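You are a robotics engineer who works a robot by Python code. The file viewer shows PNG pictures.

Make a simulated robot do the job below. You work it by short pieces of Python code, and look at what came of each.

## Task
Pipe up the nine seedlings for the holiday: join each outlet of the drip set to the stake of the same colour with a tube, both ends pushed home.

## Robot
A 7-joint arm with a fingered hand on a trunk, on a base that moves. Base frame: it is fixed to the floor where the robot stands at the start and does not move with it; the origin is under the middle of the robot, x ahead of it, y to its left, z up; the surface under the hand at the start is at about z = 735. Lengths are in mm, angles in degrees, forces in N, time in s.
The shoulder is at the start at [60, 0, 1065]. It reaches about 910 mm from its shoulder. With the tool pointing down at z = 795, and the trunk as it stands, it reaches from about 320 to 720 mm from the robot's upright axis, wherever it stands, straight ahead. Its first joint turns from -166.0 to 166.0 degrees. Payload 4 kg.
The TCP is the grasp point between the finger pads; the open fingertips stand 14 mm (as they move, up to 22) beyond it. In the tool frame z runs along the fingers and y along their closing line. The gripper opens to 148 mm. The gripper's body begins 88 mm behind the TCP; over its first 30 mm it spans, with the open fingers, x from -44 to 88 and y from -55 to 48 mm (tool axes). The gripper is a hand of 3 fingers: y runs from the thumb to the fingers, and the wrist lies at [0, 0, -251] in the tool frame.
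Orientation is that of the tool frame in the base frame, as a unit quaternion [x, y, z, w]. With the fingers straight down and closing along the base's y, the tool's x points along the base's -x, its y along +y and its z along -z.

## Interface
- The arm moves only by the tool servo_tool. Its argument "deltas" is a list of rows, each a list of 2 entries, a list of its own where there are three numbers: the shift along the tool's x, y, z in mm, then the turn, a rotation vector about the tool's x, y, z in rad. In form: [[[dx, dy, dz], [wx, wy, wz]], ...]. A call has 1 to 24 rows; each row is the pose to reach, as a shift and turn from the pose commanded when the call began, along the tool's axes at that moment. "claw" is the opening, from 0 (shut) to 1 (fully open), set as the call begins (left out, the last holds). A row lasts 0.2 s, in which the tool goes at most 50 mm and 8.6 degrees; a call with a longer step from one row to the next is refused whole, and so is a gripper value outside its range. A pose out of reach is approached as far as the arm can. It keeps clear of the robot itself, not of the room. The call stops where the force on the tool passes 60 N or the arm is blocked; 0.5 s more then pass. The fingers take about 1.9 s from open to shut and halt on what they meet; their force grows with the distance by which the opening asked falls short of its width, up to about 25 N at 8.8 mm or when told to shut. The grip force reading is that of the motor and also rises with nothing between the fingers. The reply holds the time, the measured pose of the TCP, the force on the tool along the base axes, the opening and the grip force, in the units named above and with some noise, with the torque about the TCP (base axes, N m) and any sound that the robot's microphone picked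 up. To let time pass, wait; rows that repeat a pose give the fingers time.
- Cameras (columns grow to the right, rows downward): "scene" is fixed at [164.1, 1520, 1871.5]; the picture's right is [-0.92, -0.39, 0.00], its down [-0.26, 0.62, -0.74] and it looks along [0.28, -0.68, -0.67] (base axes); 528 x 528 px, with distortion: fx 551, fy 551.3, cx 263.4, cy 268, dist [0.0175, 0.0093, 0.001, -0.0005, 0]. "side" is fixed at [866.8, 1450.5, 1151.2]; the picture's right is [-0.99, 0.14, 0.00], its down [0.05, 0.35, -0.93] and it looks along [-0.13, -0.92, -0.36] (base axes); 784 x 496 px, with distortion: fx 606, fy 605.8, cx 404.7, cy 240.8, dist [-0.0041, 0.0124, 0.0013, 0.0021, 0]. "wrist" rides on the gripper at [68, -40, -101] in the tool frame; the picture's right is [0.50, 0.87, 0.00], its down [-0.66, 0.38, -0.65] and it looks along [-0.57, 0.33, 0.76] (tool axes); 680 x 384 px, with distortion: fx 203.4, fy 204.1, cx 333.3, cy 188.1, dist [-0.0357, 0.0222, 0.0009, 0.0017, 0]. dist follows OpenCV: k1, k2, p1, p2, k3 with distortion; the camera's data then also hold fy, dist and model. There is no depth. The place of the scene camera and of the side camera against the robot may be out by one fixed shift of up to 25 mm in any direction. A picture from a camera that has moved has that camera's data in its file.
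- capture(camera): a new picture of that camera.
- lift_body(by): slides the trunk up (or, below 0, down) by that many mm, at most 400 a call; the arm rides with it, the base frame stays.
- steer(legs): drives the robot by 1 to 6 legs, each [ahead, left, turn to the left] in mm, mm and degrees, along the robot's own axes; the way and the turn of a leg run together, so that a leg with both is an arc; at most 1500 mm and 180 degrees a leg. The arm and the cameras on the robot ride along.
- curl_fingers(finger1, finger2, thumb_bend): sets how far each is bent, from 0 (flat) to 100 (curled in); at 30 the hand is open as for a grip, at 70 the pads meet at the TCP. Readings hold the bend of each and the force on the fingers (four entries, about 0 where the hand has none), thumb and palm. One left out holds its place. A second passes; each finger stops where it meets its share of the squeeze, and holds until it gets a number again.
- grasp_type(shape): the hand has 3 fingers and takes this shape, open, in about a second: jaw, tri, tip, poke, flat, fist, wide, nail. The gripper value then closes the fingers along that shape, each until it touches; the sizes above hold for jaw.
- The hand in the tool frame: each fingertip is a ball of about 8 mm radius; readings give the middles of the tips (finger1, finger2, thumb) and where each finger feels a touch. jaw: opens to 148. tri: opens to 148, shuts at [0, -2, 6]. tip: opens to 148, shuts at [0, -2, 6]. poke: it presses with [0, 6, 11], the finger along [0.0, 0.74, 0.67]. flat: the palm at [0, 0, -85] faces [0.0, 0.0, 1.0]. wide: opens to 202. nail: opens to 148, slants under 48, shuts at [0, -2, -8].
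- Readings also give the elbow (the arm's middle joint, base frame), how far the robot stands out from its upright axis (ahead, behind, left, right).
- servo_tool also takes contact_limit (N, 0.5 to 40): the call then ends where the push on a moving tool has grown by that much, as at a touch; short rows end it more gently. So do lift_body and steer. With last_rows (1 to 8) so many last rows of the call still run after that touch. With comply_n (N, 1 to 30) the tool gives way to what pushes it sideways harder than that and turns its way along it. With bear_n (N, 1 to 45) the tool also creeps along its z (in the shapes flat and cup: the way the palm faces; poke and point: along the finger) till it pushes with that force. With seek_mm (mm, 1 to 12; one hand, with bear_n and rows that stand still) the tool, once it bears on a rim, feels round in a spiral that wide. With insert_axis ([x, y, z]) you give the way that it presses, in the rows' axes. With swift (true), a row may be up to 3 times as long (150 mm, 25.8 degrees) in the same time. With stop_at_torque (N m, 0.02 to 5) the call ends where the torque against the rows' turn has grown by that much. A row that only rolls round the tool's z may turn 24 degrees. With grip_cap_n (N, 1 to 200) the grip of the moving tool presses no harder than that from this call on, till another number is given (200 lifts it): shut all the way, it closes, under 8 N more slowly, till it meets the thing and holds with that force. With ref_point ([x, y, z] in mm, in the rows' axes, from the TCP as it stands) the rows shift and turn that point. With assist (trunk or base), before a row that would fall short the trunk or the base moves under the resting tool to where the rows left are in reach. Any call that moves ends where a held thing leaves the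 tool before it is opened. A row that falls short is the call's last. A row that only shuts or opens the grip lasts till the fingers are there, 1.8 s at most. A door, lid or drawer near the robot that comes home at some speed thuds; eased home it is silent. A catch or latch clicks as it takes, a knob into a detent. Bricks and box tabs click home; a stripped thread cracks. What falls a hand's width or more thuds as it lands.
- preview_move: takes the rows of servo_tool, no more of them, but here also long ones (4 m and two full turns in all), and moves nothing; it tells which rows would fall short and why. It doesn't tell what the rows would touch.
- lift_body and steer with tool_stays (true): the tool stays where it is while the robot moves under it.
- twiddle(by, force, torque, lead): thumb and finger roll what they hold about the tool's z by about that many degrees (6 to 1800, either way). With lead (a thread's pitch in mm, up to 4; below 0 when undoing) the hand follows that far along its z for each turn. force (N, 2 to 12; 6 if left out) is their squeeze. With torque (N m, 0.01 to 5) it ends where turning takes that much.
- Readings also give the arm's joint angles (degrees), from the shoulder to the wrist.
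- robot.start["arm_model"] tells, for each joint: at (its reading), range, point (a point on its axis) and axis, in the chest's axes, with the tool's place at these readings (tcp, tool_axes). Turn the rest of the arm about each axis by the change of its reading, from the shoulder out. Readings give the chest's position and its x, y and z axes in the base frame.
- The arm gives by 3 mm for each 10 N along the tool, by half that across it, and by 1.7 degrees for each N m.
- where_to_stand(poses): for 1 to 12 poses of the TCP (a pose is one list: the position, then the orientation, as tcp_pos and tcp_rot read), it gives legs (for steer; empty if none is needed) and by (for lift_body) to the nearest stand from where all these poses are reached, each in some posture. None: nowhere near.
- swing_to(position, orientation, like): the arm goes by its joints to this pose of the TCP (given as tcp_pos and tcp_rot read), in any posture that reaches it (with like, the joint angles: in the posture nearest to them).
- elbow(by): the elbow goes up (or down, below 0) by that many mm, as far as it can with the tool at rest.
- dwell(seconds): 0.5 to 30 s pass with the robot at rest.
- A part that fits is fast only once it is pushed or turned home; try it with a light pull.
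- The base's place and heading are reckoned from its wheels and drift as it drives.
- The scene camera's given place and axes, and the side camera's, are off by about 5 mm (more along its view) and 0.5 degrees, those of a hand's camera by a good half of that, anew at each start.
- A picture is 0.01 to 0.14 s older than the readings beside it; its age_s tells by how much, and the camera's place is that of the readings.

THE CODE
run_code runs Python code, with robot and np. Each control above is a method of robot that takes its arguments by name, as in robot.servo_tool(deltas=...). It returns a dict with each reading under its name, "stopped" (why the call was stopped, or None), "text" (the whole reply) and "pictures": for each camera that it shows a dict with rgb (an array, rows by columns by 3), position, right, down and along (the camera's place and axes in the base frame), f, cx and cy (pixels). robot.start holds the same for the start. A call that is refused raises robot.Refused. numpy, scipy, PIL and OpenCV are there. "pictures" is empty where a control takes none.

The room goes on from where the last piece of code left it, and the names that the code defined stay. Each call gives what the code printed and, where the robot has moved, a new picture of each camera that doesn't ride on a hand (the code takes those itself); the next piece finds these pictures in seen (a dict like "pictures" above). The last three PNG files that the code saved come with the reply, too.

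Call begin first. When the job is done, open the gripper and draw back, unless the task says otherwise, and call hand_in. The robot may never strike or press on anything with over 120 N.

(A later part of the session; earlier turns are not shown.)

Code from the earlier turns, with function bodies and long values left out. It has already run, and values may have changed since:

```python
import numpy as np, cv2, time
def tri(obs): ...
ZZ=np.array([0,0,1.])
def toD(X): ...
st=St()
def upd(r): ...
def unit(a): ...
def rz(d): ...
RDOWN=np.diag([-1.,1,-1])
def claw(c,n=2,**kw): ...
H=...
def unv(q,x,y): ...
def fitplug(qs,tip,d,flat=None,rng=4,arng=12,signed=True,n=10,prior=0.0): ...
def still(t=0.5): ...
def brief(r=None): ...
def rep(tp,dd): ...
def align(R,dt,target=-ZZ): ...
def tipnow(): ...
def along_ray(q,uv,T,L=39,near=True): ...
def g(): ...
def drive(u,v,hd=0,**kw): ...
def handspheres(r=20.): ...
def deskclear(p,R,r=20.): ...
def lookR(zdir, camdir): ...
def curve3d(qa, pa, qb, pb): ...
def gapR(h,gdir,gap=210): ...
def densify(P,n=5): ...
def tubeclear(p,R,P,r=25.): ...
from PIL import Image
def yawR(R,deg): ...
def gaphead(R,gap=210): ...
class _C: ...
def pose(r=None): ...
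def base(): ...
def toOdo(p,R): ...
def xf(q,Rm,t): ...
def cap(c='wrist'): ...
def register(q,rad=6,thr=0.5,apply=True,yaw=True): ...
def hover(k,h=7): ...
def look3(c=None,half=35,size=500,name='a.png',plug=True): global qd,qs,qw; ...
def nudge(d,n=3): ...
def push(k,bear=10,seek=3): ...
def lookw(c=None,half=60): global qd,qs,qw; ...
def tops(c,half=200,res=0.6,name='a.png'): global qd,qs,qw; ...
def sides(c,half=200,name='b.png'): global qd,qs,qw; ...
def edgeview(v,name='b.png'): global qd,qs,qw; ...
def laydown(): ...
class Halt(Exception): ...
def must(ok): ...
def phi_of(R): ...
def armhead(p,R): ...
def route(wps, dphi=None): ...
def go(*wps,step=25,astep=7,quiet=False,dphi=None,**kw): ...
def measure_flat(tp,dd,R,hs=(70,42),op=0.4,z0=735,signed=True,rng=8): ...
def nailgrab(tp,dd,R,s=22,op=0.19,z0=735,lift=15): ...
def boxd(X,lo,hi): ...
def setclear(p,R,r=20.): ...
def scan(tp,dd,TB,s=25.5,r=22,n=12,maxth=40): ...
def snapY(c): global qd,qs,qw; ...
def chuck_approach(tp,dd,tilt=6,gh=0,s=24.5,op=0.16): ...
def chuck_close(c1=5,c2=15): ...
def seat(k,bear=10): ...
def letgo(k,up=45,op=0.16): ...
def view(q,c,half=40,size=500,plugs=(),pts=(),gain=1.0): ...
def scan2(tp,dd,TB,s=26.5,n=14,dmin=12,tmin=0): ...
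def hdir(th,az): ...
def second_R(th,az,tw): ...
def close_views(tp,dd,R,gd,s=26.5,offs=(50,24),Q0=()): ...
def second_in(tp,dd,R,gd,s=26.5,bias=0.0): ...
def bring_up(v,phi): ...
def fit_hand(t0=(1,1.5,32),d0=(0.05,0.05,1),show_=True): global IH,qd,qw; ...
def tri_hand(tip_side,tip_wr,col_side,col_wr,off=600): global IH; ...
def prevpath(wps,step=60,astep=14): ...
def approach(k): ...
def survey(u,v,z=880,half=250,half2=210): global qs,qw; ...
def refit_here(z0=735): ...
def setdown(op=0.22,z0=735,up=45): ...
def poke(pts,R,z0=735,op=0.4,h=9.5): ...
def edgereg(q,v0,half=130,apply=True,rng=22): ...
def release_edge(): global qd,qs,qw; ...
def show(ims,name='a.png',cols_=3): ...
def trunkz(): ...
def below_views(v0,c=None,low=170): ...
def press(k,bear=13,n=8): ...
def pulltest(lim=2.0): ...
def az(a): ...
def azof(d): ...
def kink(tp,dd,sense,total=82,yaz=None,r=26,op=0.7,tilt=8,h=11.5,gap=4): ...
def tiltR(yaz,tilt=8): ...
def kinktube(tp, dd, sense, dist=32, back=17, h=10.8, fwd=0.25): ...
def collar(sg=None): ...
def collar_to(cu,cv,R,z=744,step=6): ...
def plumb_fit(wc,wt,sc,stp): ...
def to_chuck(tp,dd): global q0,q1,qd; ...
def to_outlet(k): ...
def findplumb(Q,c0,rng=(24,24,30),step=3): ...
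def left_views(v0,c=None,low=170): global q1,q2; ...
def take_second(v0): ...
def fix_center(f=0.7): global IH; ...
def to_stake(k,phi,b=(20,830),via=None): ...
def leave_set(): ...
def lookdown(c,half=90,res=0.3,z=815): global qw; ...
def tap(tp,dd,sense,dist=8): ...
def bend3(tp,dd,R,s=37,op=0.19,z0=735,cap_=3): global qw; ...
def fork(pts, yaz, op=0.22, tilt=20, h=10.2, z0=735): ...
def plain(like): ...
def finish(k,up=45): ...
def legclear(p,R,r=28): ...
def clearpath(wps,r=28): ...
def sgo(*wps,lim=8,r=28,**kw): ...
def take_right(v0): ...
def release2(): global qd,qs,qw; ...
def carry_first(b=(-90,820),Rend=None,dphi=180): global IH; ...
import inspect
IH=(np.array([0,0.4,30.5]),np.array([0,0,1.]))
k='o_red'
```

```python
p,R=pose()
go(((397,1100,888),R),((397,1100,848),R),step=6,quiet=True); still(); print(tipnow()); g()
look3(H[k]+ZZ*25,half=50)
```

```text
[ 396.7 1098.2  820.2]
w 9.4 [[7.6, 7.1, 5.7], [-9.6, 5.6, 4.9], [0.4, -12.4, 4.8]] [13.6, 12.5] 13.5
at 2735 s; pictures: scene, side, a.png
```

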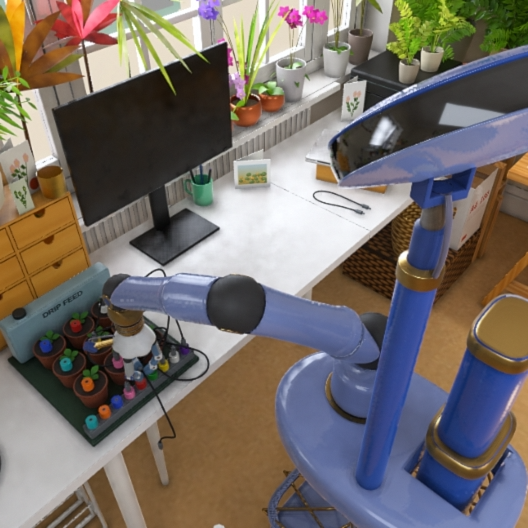

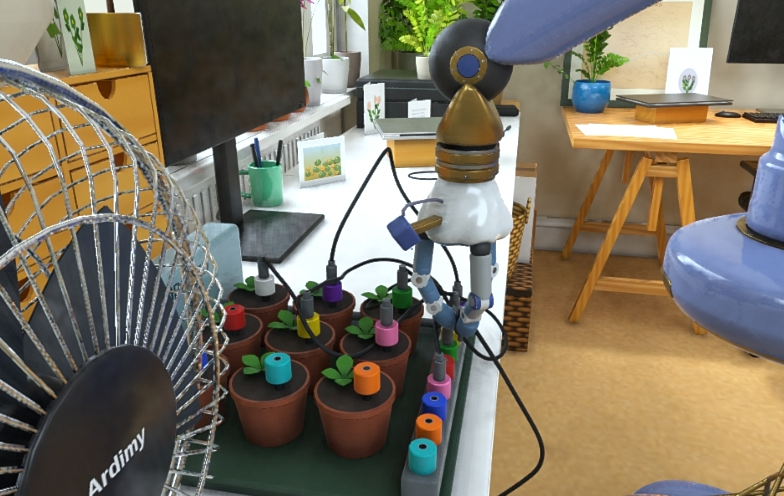

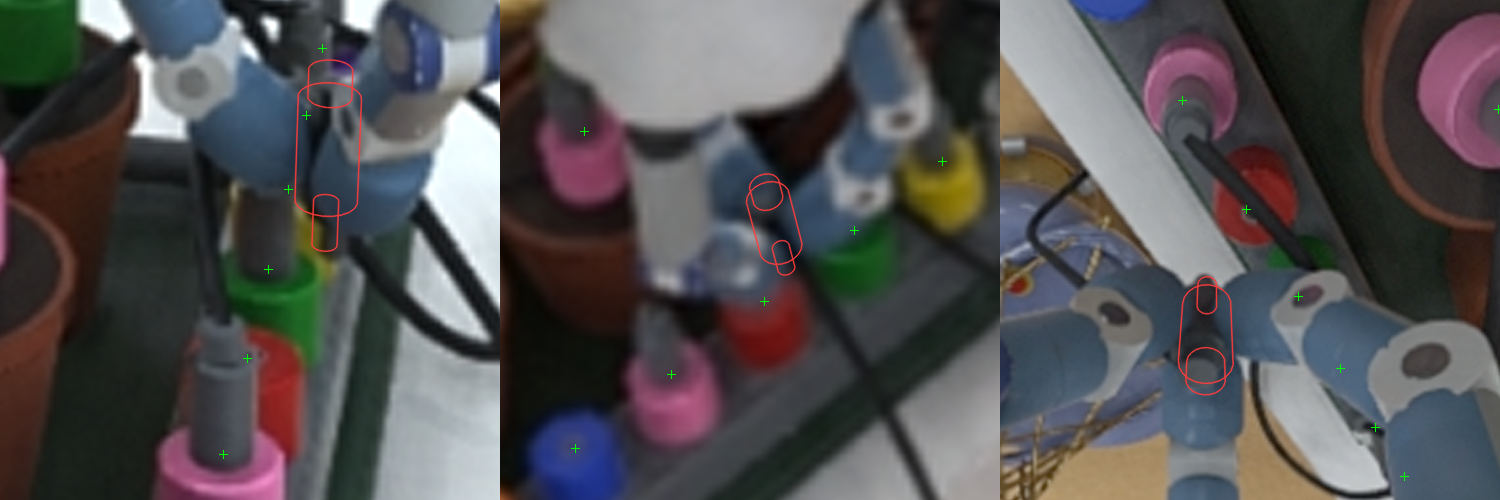

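```python
p,R=pose(); Rs=align(R,IH[1])
go((H[k]+[-12,0,16]-Rs@IH[0],Rs),step=6,astep=3,quiet=True); still(); register(cap('wrist'),rad=6)
hover(k); look3(); g(); brief()
```

```text
reg [('o_blue', [-1.0, 1.0])]
shift [-1.  1.] yaw 0.00 n 1
hover err [-0.8  0.6  0.5]
w 9.3 [[8.1, 6.7, 5.5], [-9.6, 5.6, 4.9], [-0.2, -12.2, 6.0]] [14.0, 12.7] 13.9
t 2742.3 p [ 411.9 1100.2  830.5] F [-0.3  0.5  0.1] w 9.3 14.8 J [114, -53, 129, 90, 46, 60, 62] ['touch: [[3.9, 3.2, 6.3], [-6.0, 2.9, 5.1], [0.4, -8.5, 4.9]]']
at 2742 s; pictures: scene, side, a.png
```

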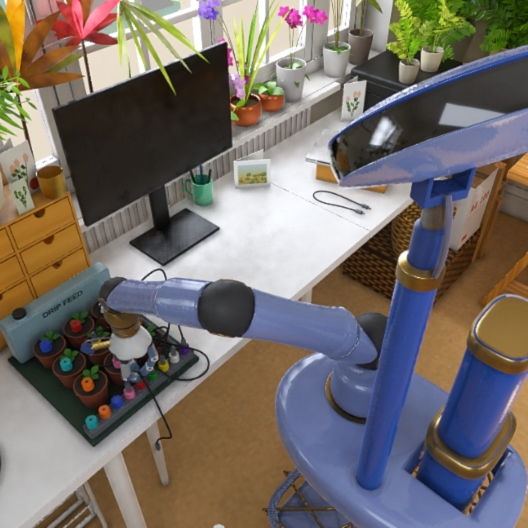

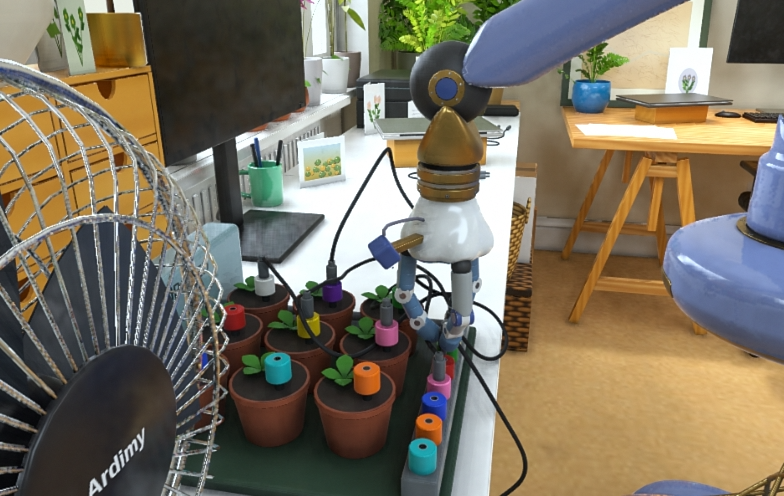

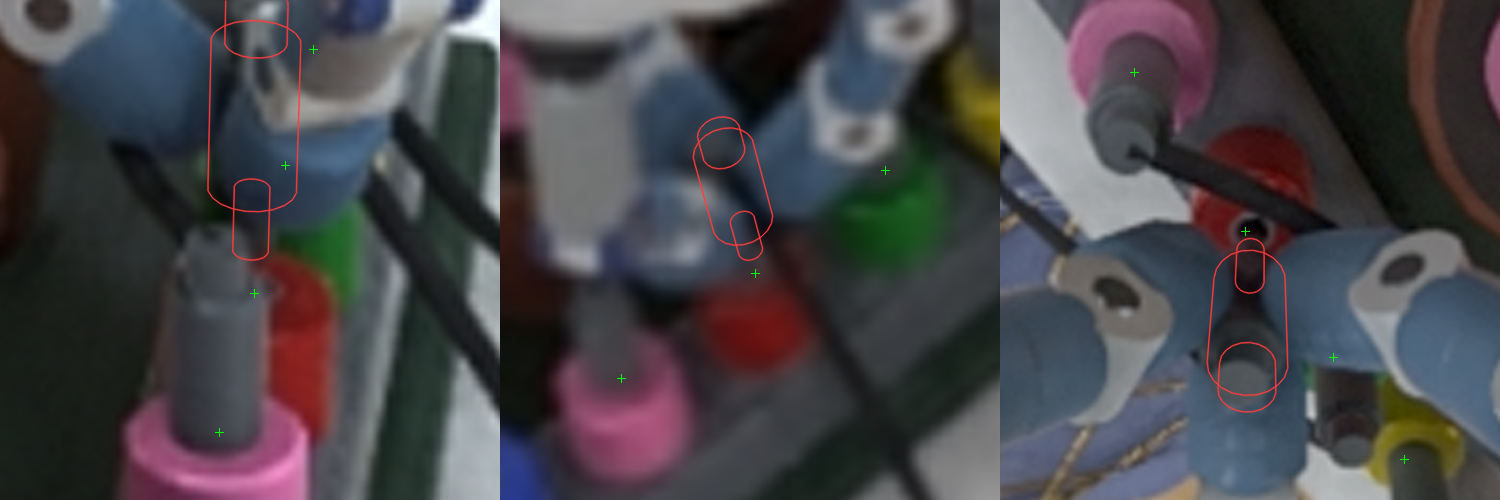

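```python
finish(k)
```

```text
touch: tip rel [ 0.   0.6 -2.1] stopped in row 13: the force on the tool changed by as much as was asked; the commanded pose now lies on the row's line, as far along as the tool got [-0.5  0.8  1. ] None
w 9.3 [[7.8, 5.2, 5.6], [-9.6, 5.6, 4.9], [-0.2, -12.2, 6.0]] [15.0, 13.1] 13.7
seek: tip rel [ 0.4 -1.6 -9.2]
t 2762.0 p [ 412.  1098.9  814.8] F [ 0.3 -0.2  5.9] w 9.3 15.1 J [113, -57, 126, 90, 52, 62, 58] ['touch: [[4.5, 3.7, 5.4], [-5.8, 1.6, 4.8], [0.3, -7.5, 4.1]]', 'the tool went since the first touch: [0.6, -1.0, -6.4]', 'heard: snap', 'stopped in row 6: it sank and bears again, or is held from two sides; the commanded pose is now the measured o']
w 9.3 [[8.4, 7.6, 4.9], [-9.6, 3.2, 5.4], [-0.2, -12.2, 6.0]] [14.9, 14.2] 14.2
heard snap
pull [(815.1, -1.7), (815.3, -4.5)] None
at 2767 s; pictures: scene, side, a.png
```

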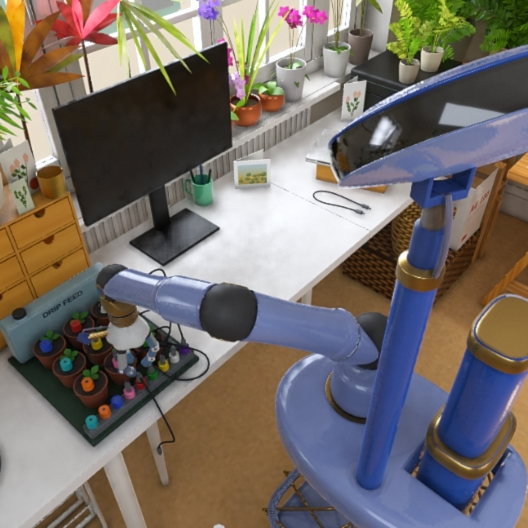

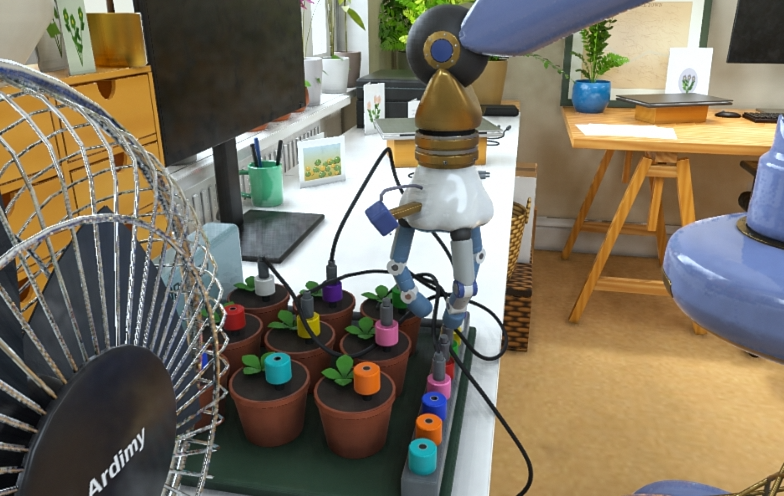

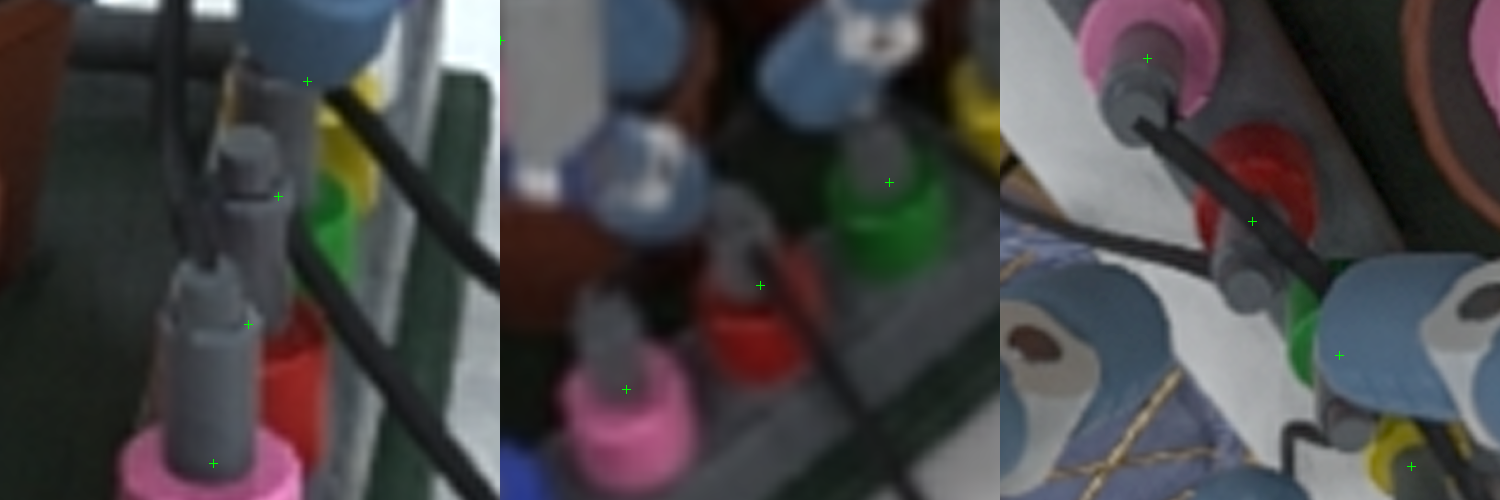

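```python
p,R=pose(); go(((p[0]-5,p[1],1000),R),step=15,quiet=True)
```

```text
at 2770 s; pictures: scene, side
```

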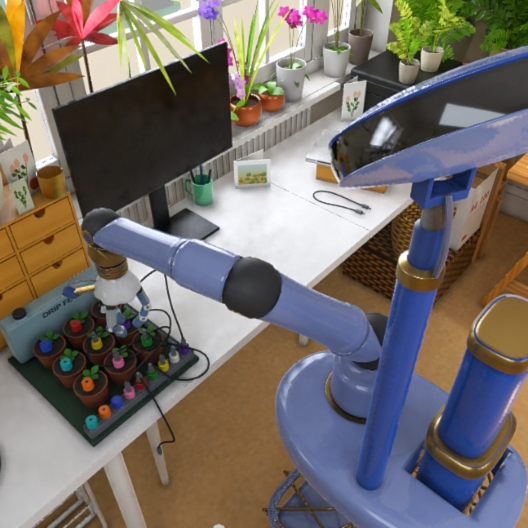

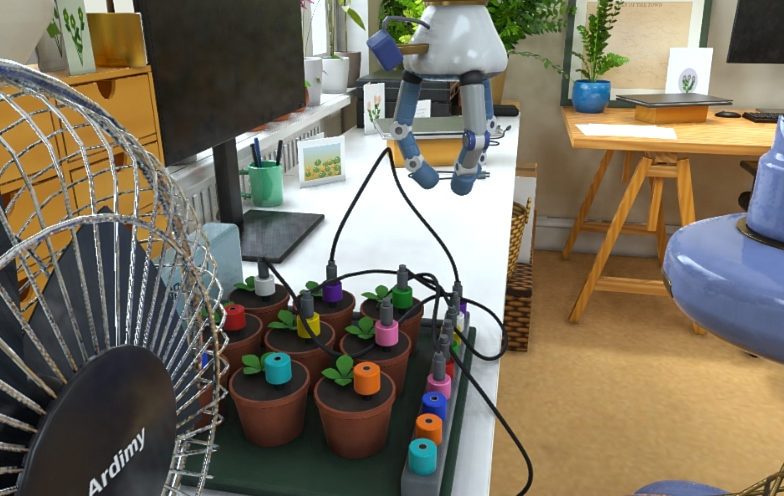

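```python
v0=H['o_red'][1]
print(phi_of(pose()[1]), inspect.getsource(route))
claw(0.32,n=2)
go(((300,v0-105,1030),RDOWN@rz(27)),dphi=-180,step=20,astep=8); print(st.r['joint angles'],trunkz())
for like in ([20,15,0,125,0,45,-40],[20,0,0,120,0,45,-40]):
    try:
        plain(like); break
    except robot.Refused as e: print('refused',e)
```

```text
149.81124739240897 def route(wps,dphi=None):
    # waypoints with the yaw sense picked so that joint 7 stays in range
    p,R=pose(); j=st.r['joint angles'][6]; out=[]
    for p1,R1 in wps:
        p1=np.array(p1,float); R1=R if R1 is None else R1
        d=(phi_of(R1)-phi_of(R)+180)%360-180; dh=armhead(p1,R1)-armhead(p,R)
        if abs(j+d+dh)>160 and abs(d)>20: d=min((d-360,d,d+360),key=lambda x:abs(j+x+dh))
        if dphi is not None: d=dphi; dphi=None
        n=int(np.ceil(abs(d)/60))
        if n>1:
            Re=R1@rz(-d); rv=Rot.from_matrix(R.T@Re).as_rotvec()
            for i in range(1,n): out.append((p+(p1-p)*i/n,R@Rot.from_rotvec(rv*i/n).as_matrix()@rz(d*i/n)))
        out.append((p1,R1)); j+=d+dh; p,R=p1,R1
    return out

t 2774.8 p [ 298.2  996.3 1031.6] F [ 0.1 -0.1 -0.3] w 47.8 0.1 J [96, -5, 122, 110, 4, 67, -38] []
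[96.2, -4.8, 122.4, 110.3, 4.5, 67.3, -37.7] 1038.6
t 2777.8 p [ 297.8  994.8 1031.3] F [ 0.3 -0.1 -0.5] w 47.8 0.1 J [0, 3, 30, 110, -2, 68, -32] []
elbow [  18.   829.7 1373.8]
at 2778 s; pictures: scene, side
```

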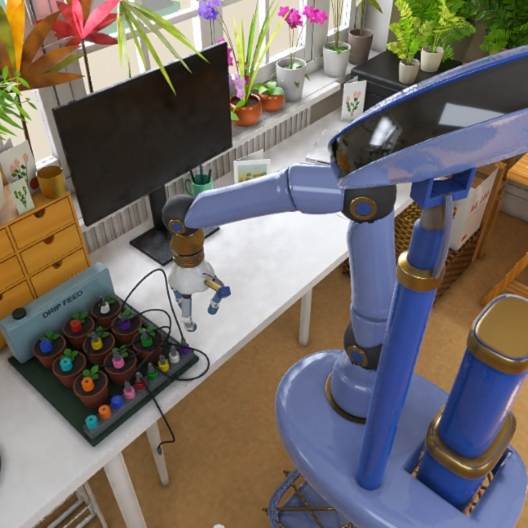

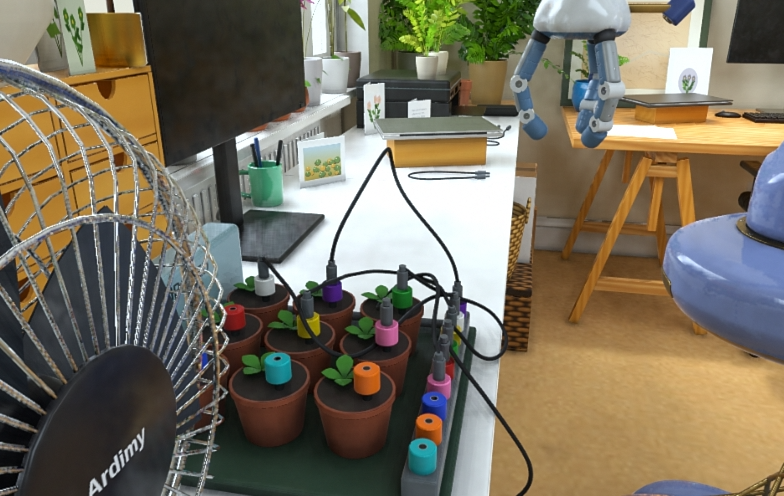

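```python
go(((300,v0-105,1020),RDOWN@rz(-40)),step=20,astep=8,quiet=True)
drive(-150,830,tool_stays=True)
go(((272,v0-115,1010),RDOWN@rz(-60)),step=20,quiet=True); still()
S=handspheres(28)
for ph in (-60,-70,-30,27):
    X=S[:,:3]@(RDOWN@rz(ph)).T; i=np.argmax(X[:,0]+S[:,3]); print(ph,(X[i,0]+S[i,3]).round(),X[i].round())
qs=cap('scene');qd=cap('side');qw=cap('wrist')
print(tri([(qs,(208,365)),(qd,(506,345))]))
Image.fromarray(qw['rgb']).resize((1360,768)).save('a.png')
```

```text
base [-148.9  830.5    0.9] t 2782.4 p [ 300.8  996.8 1019. ] F [-0.4  0.6  0.5] w 47.8 0.1 J [-2, 14, 24, 99, -6, 68, -101] []
-60 61.0 [ 48. -28.  42.]
-70 65.0 [ 52. -19.  42.]
-30 49.0 [ 32.  -0. 104.]
27 68.0 [55.  3. 42.]
(array([354.9, 938.1, 731.2]), [array([0.9, 3.3]), array([-4.2, -5.2])])
at 2784 s; pictures: scene, side, a.png
```

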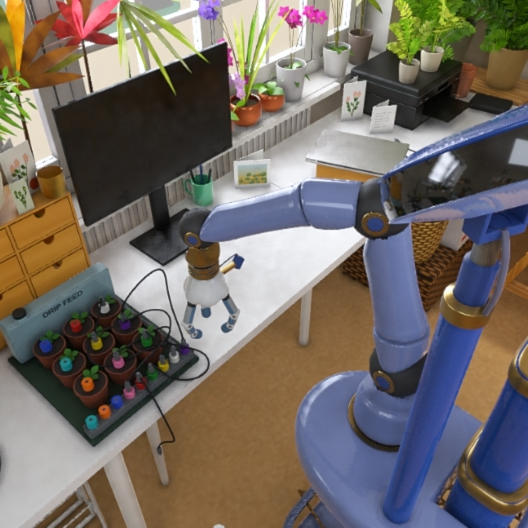

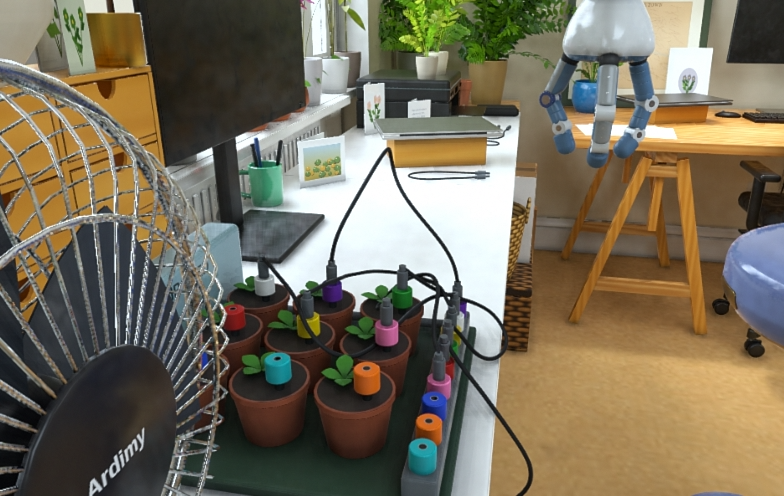

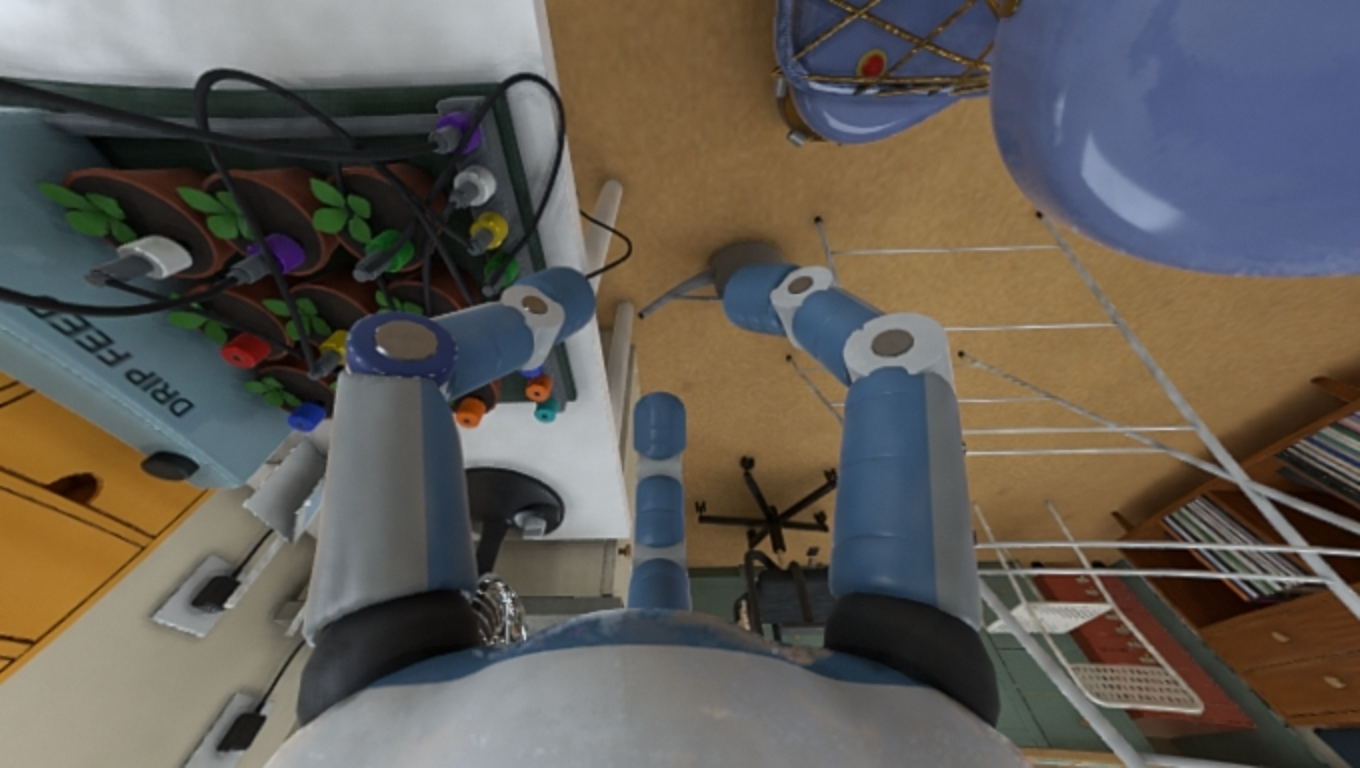

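```python
Rr,gr=second_R(38,-130,-15); c=np.array([406,v0-4,488.])
upd(robot.lift_body(by=-200)); brief()
sgo(((272,v0-115,660),RDOWN@rz(-70)),((275,v0-95,570),Rr),(c+[-75,-55,0],Rr),step=15,astep=5); still(0.7); q1=cap('wrist'); qs=cap('scene')
print('elbow',toD(st.r['elbow']))
show([view(q1,c,70,600,gain=1.6,pts=[c-ZZ*27]),view(qs,c,70,600,gain=1.6,pts=[c-ZZ*27])],'a.png')
```

```text
t 2786.9 p [272.4 985.5 811. ] F [-0.9  0.2 -0.3] w 47.8 0.1 J [2, 9, 26, 107, -4, 65, -123] []
t 2793.6 p [ 331.3 1039.6  488.2] F [-0.2 -0.1  0.9] w 47.8 0.0 J [-4, 54, 12, 126, -27, -32, -149] []
elbow [ 187.   863.1 1004.9]
at 2794 s; pictures: scene, side, a.png
```

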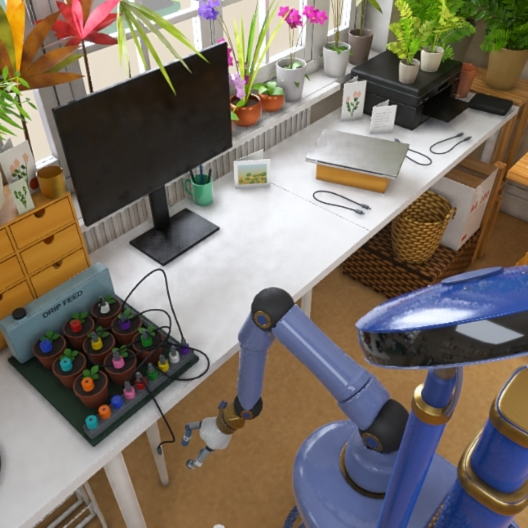

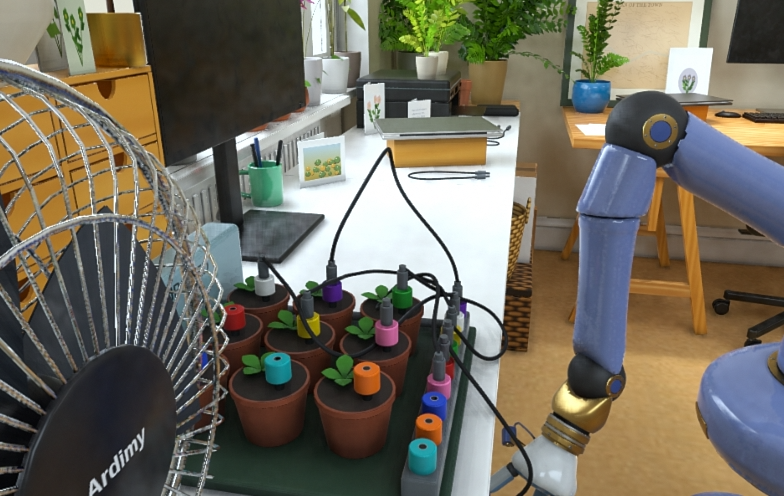

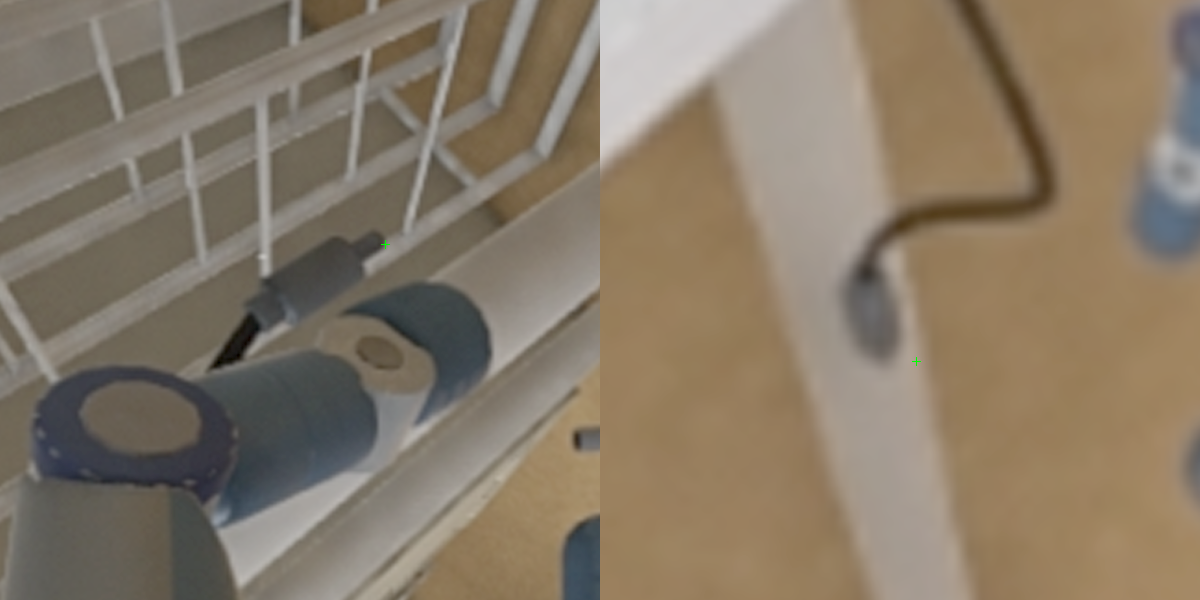

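```python
Xs,e=tri([(q1,unv(q1,381,238)),(qs,unv(qs,884-600,362))]) if False else (None,None)
sgo((c-gr*65,Rr),step=12,quiet=True); still(0.7); q2=cap('wrist')
res=findplumb([q1,q2],c-ZZ*27); print(res)
tp=res[0][1]; tp,dd,s_=fitplug([q1,q2],tp,-ZZ,signed=False,rng=3,arng=5,prior=0.08); print(tp,dd,s_)
show([view(q,tp-dd*19,50,600,gain=1.6,plugs=[(tp,dd)]) for q in (q1,q2)],'a.png')
```

```text
[(2.08, array([ 409., 1100.,  458.])), (2.07, array([ 409., 1103.,  458.])), (1.97, array([ 409., 1097.,  461.])), (1.91, array([ 409., 1112.,  455.]))]
[ 408.3 1098.9  459.4] [-0.  0. -1.] 1.5401911241788941
at 2796 s; pictures: scene, side, a.png
```

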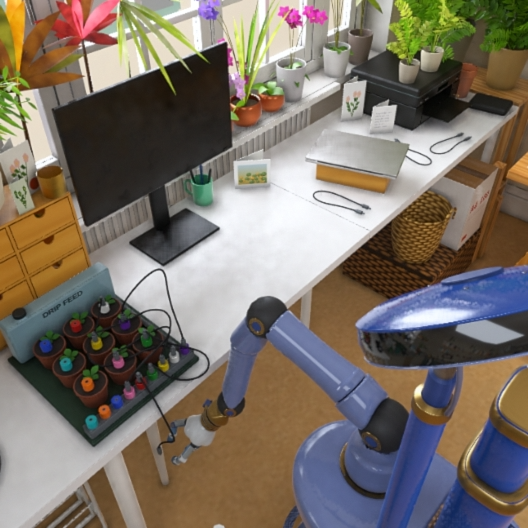

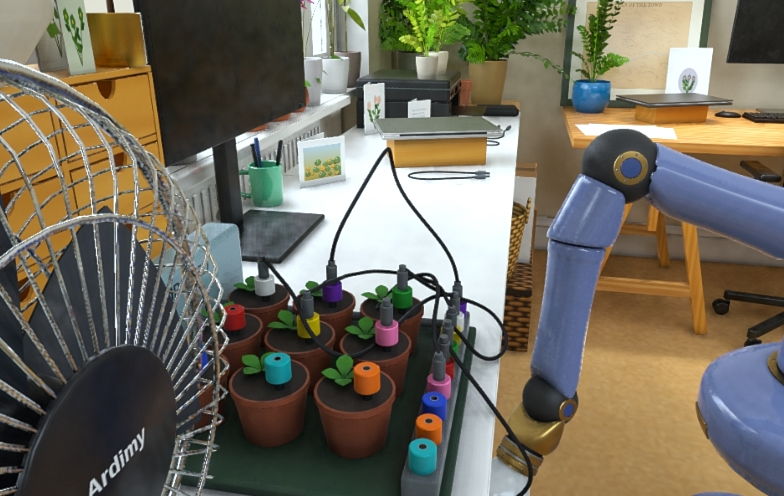

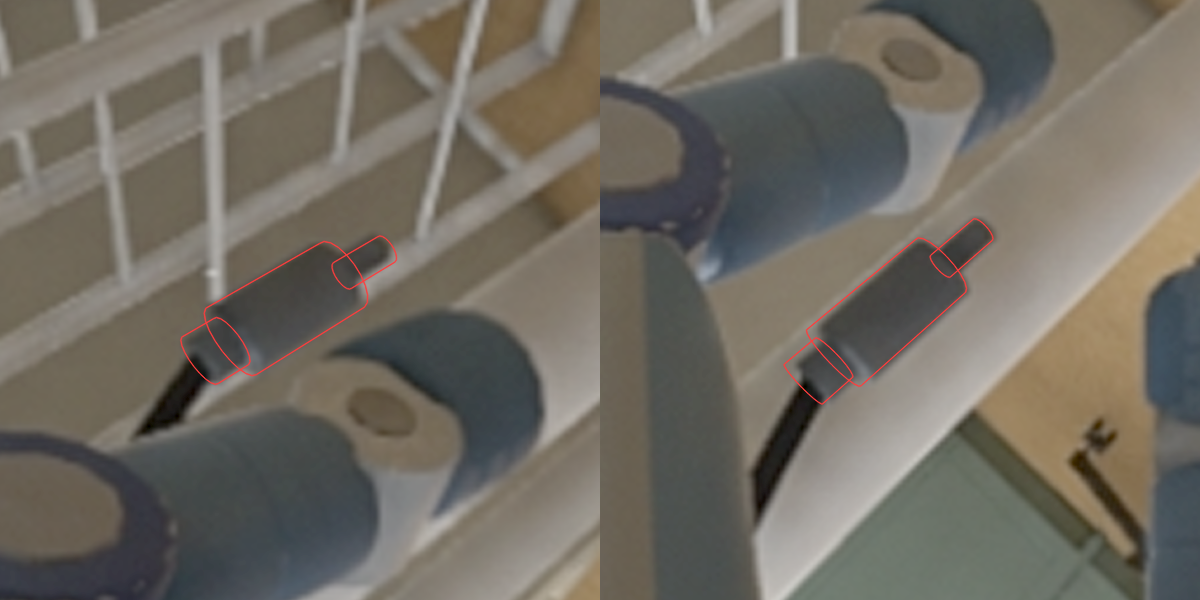

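```python
tp,dd,Q=close_views(tp,dd,Rr,gr,Q0=[q1,q2],offs=(45,24))
```

```text
[ 408.  1098.   459.7] [0.0, 0.04, -1.0] 1.34 shift [-0.3 -0.9  0.3]
[ 407.7 1099.3  459.2] [0.01, 0.06, -1.0] 1.57 shift [-0.3  1.4 -0.4]
at 2800 s; pictures: scene, side, a.png
```

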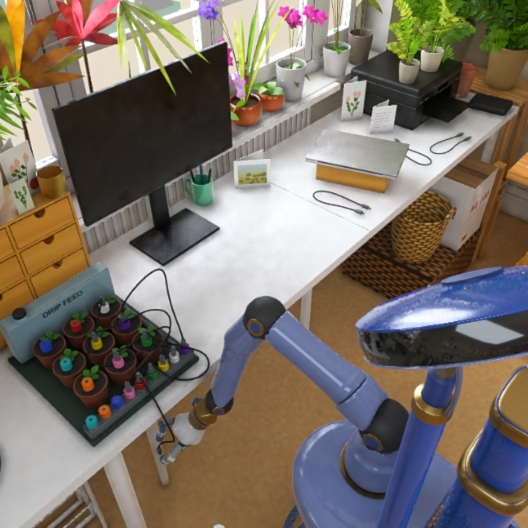

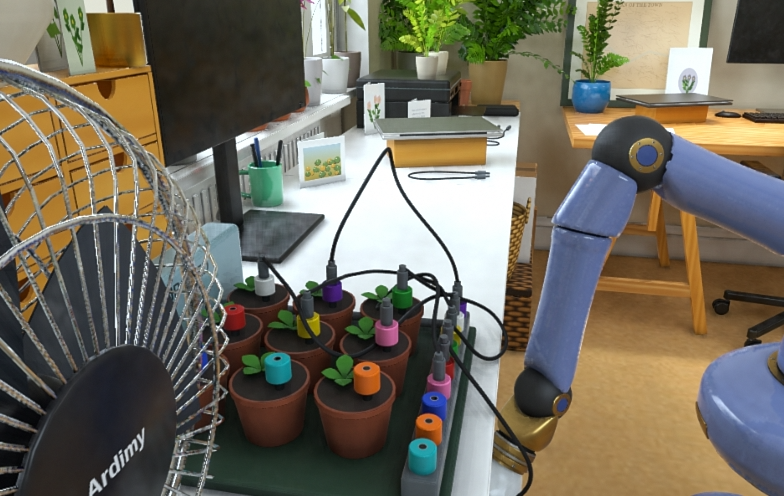

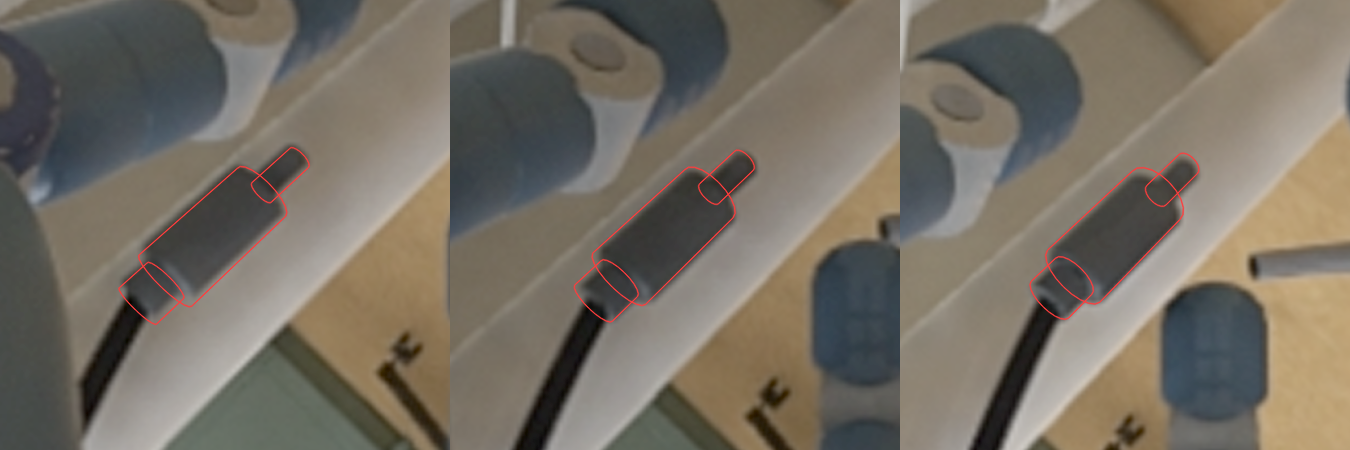

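```python
dd=unit([0.0,0.02,-1]); tp=np.array([407.8,1098.6,459.3]); second_in(tp,dd,Rr,gr,s=27.5)
```

```text
err [-0.7 -0.9  0.7]
tip in tool [12.  12.2 26.5] dir [0.42, 0.44, 0.8] theta 37 axis at z=6: [1.2 0.9 6. ] s=25.8
at 2806 s; pictures: scene, side, a.png
```

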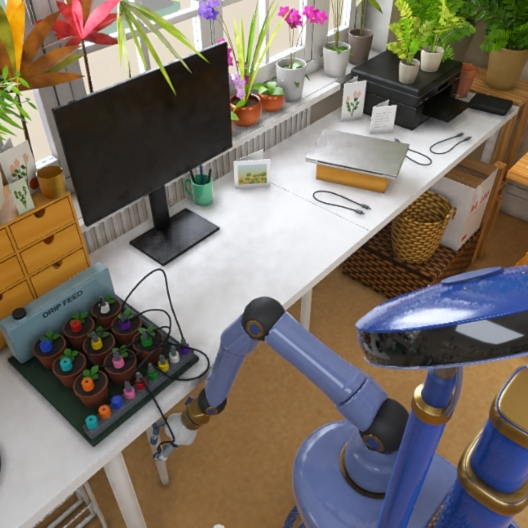

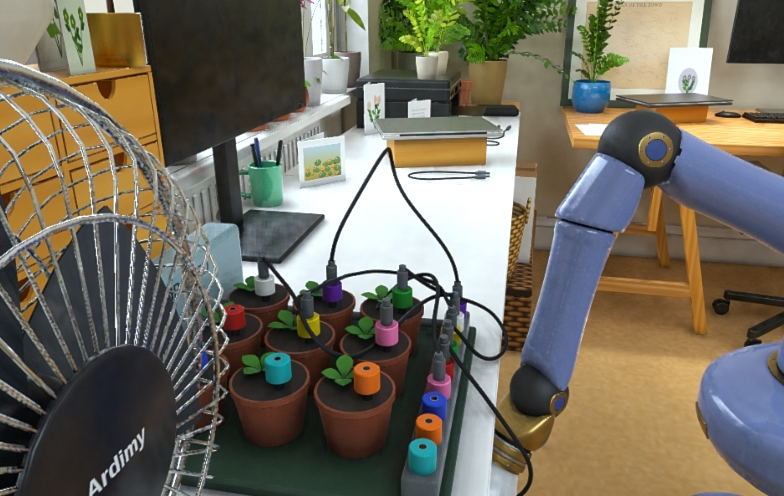

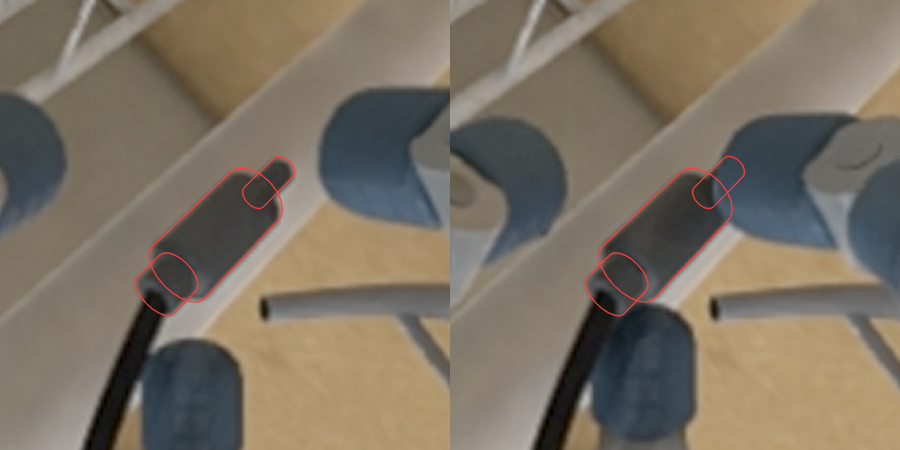

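```python
nudge((-0.5,-0.5,1.2)); still(0.5); rep(tp,dd); take_right(v0)
```

```text
nudged [ 0.4 -1.6  1.3]
tip in tool [11.1 13.3 28. ] dir [0.42, 0.44, 0.8] theta 37 axis at z=6: [-0.4  1.1  6. ] s=27.7
w 9.9 [[9.6, 6.1, 5.8], [-13.3, 7.5, 5.8], [0.5, -12.6, 6.1]] [2.3, 3.0] 2.7
w 9.9 [[9.6, 4.9, 6.0], [-10.9, 7.3, 4.4], [-0.8, -10.6, 6.7]] [6.6, 9.1] 8.5
[[4.3, 3.7, 6.9], [-6.7, 4.8, 5.4], [0.0, -6.4, 5.3]]
t 2819.7 p [ 289.6 1112.2  902.6] F [ 0.3 -0.4 -0.5] w 10.1 9.7 J [-39, 20, -5, 75, 2, 85, -27] ['touch: [[3.9, 3.6, 5.7], [-7.8, 5.2, 5.3], [-1.1, -6.0, 3.8]]']
w 10.1 [[9.0, 3.7, 4.1], [-11.5, 7.7, 4.8], [0.1, -11.3, 5.7]] [8.0, 9.5] 8.3
at 2820 s; pictures: scene, side, b.png, a.png
```

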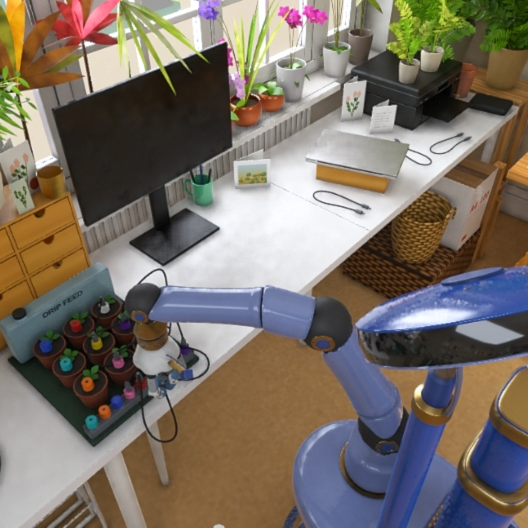

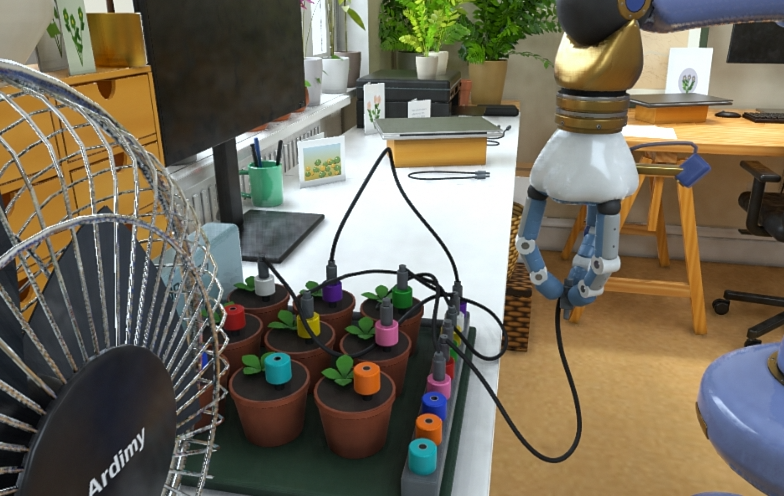

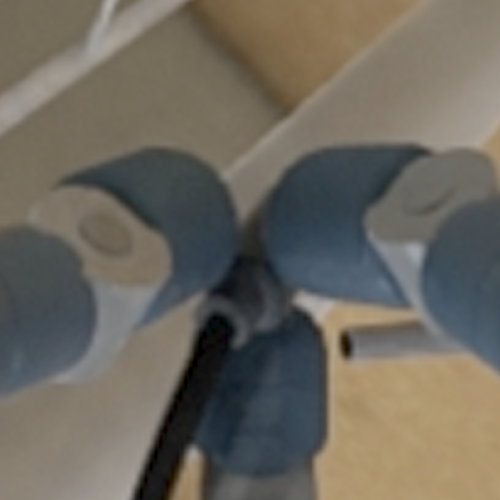

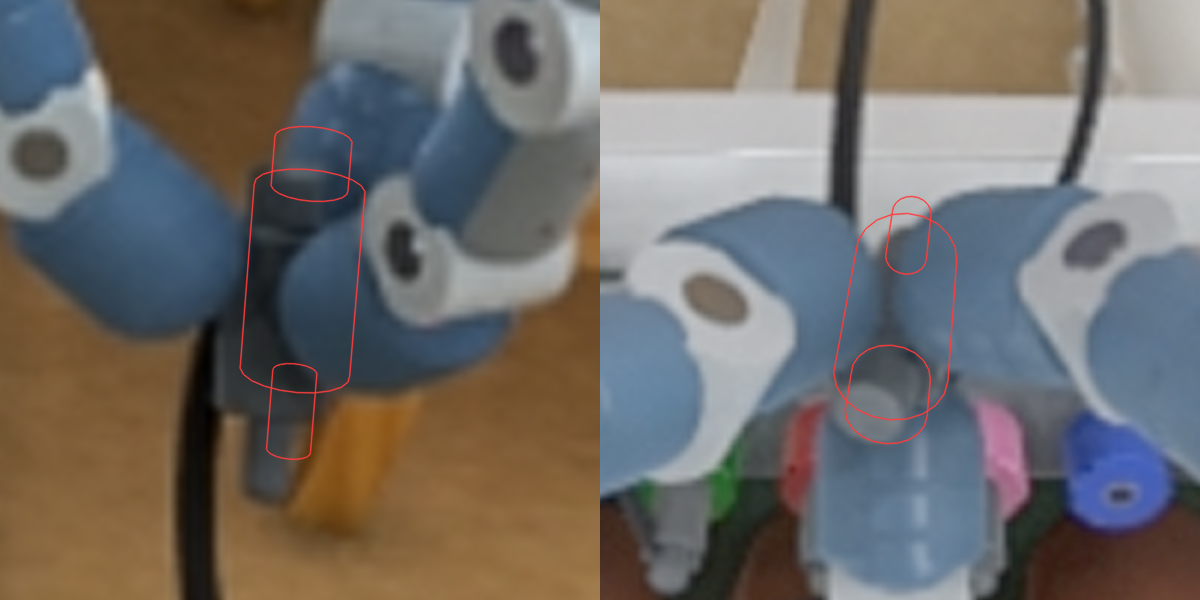

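```python
q=register(cap('wrist'),rad=10); fit_hand((1,1.5,35),(0.1,0.1,1)); g()
```

```text
no holes
w 10.1 [[9.0, 3.7, 4.1], [-11.5, 7.7, 4.8], [0.1, -11.3, 5.7]] [8.0, 9.5] 8.4
at 2821 s; pictures: scene, side, a.png
```

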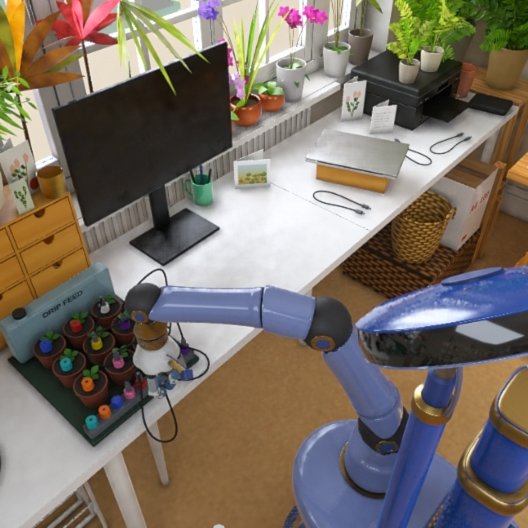

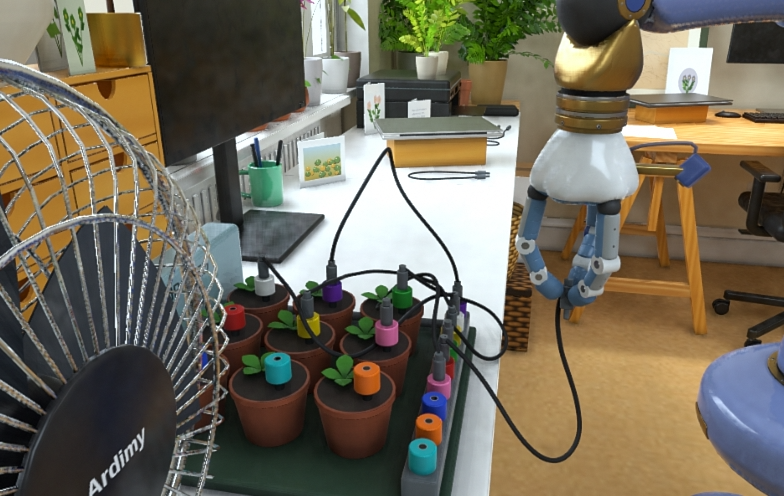

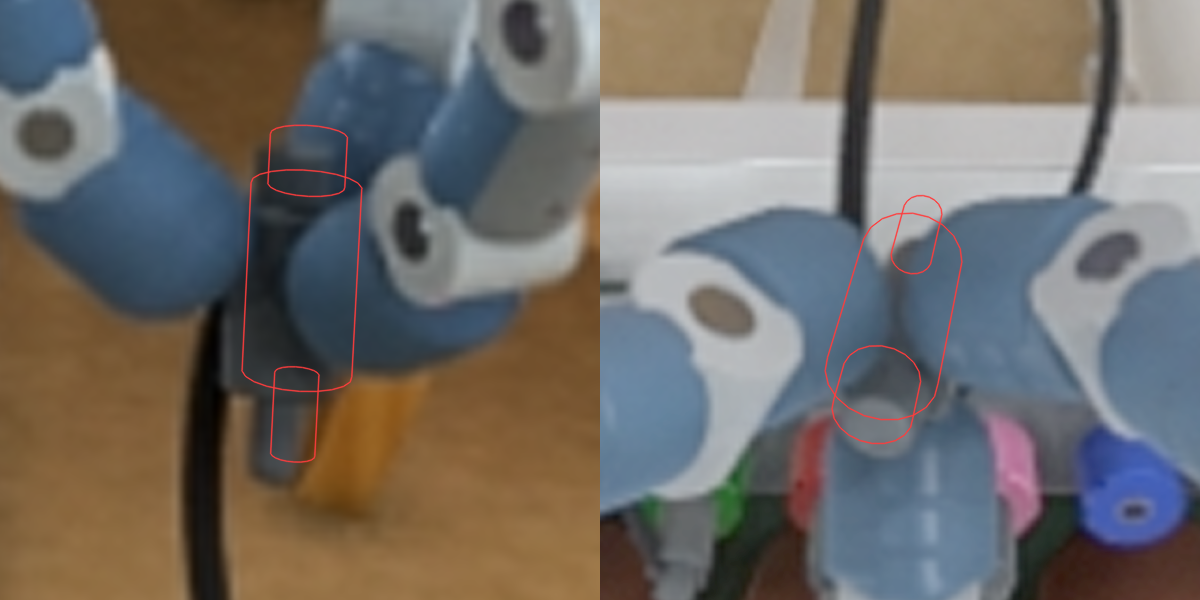

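```python
t,d=tri_hand((273,478),(924,238),(293,158),(873,425)); fix_center(); fit_hand(IH[0],IH[1])
p,R=pose(); T=[p+R@np.array(x,float) for x in st.r['fingertips']]
c_=tipnow()-R@IH[1]*19
show([view(qd,c_,35,600,plugs=[(tipnow(),R@IH[1])],pts=T),view(qw,c_,35,600,plugs=[(tipnow(),R@IH[1])],pts=T,gain=1.6)],'a.png')
```

```text
[array([-1.3, -1.1]), array([ 0.7, -1.8])] [array([-0.7, -0.8]), array([ 0.5, -1.4])] len 38.8
tip in tool [-1.5  3.8 36.8] dir [0.08, 0.12, 0.99] theta 8 axis at z=6: [-4. -0.  6.] s=31.1
centre [-2.3  0.3] axis [-4.  -0.1] lam -2.6 IH [-0.6  3.3 35.3] [0.08, 0.12, 0.99]
at 2822 s; pictures: scene, side, a.png
```

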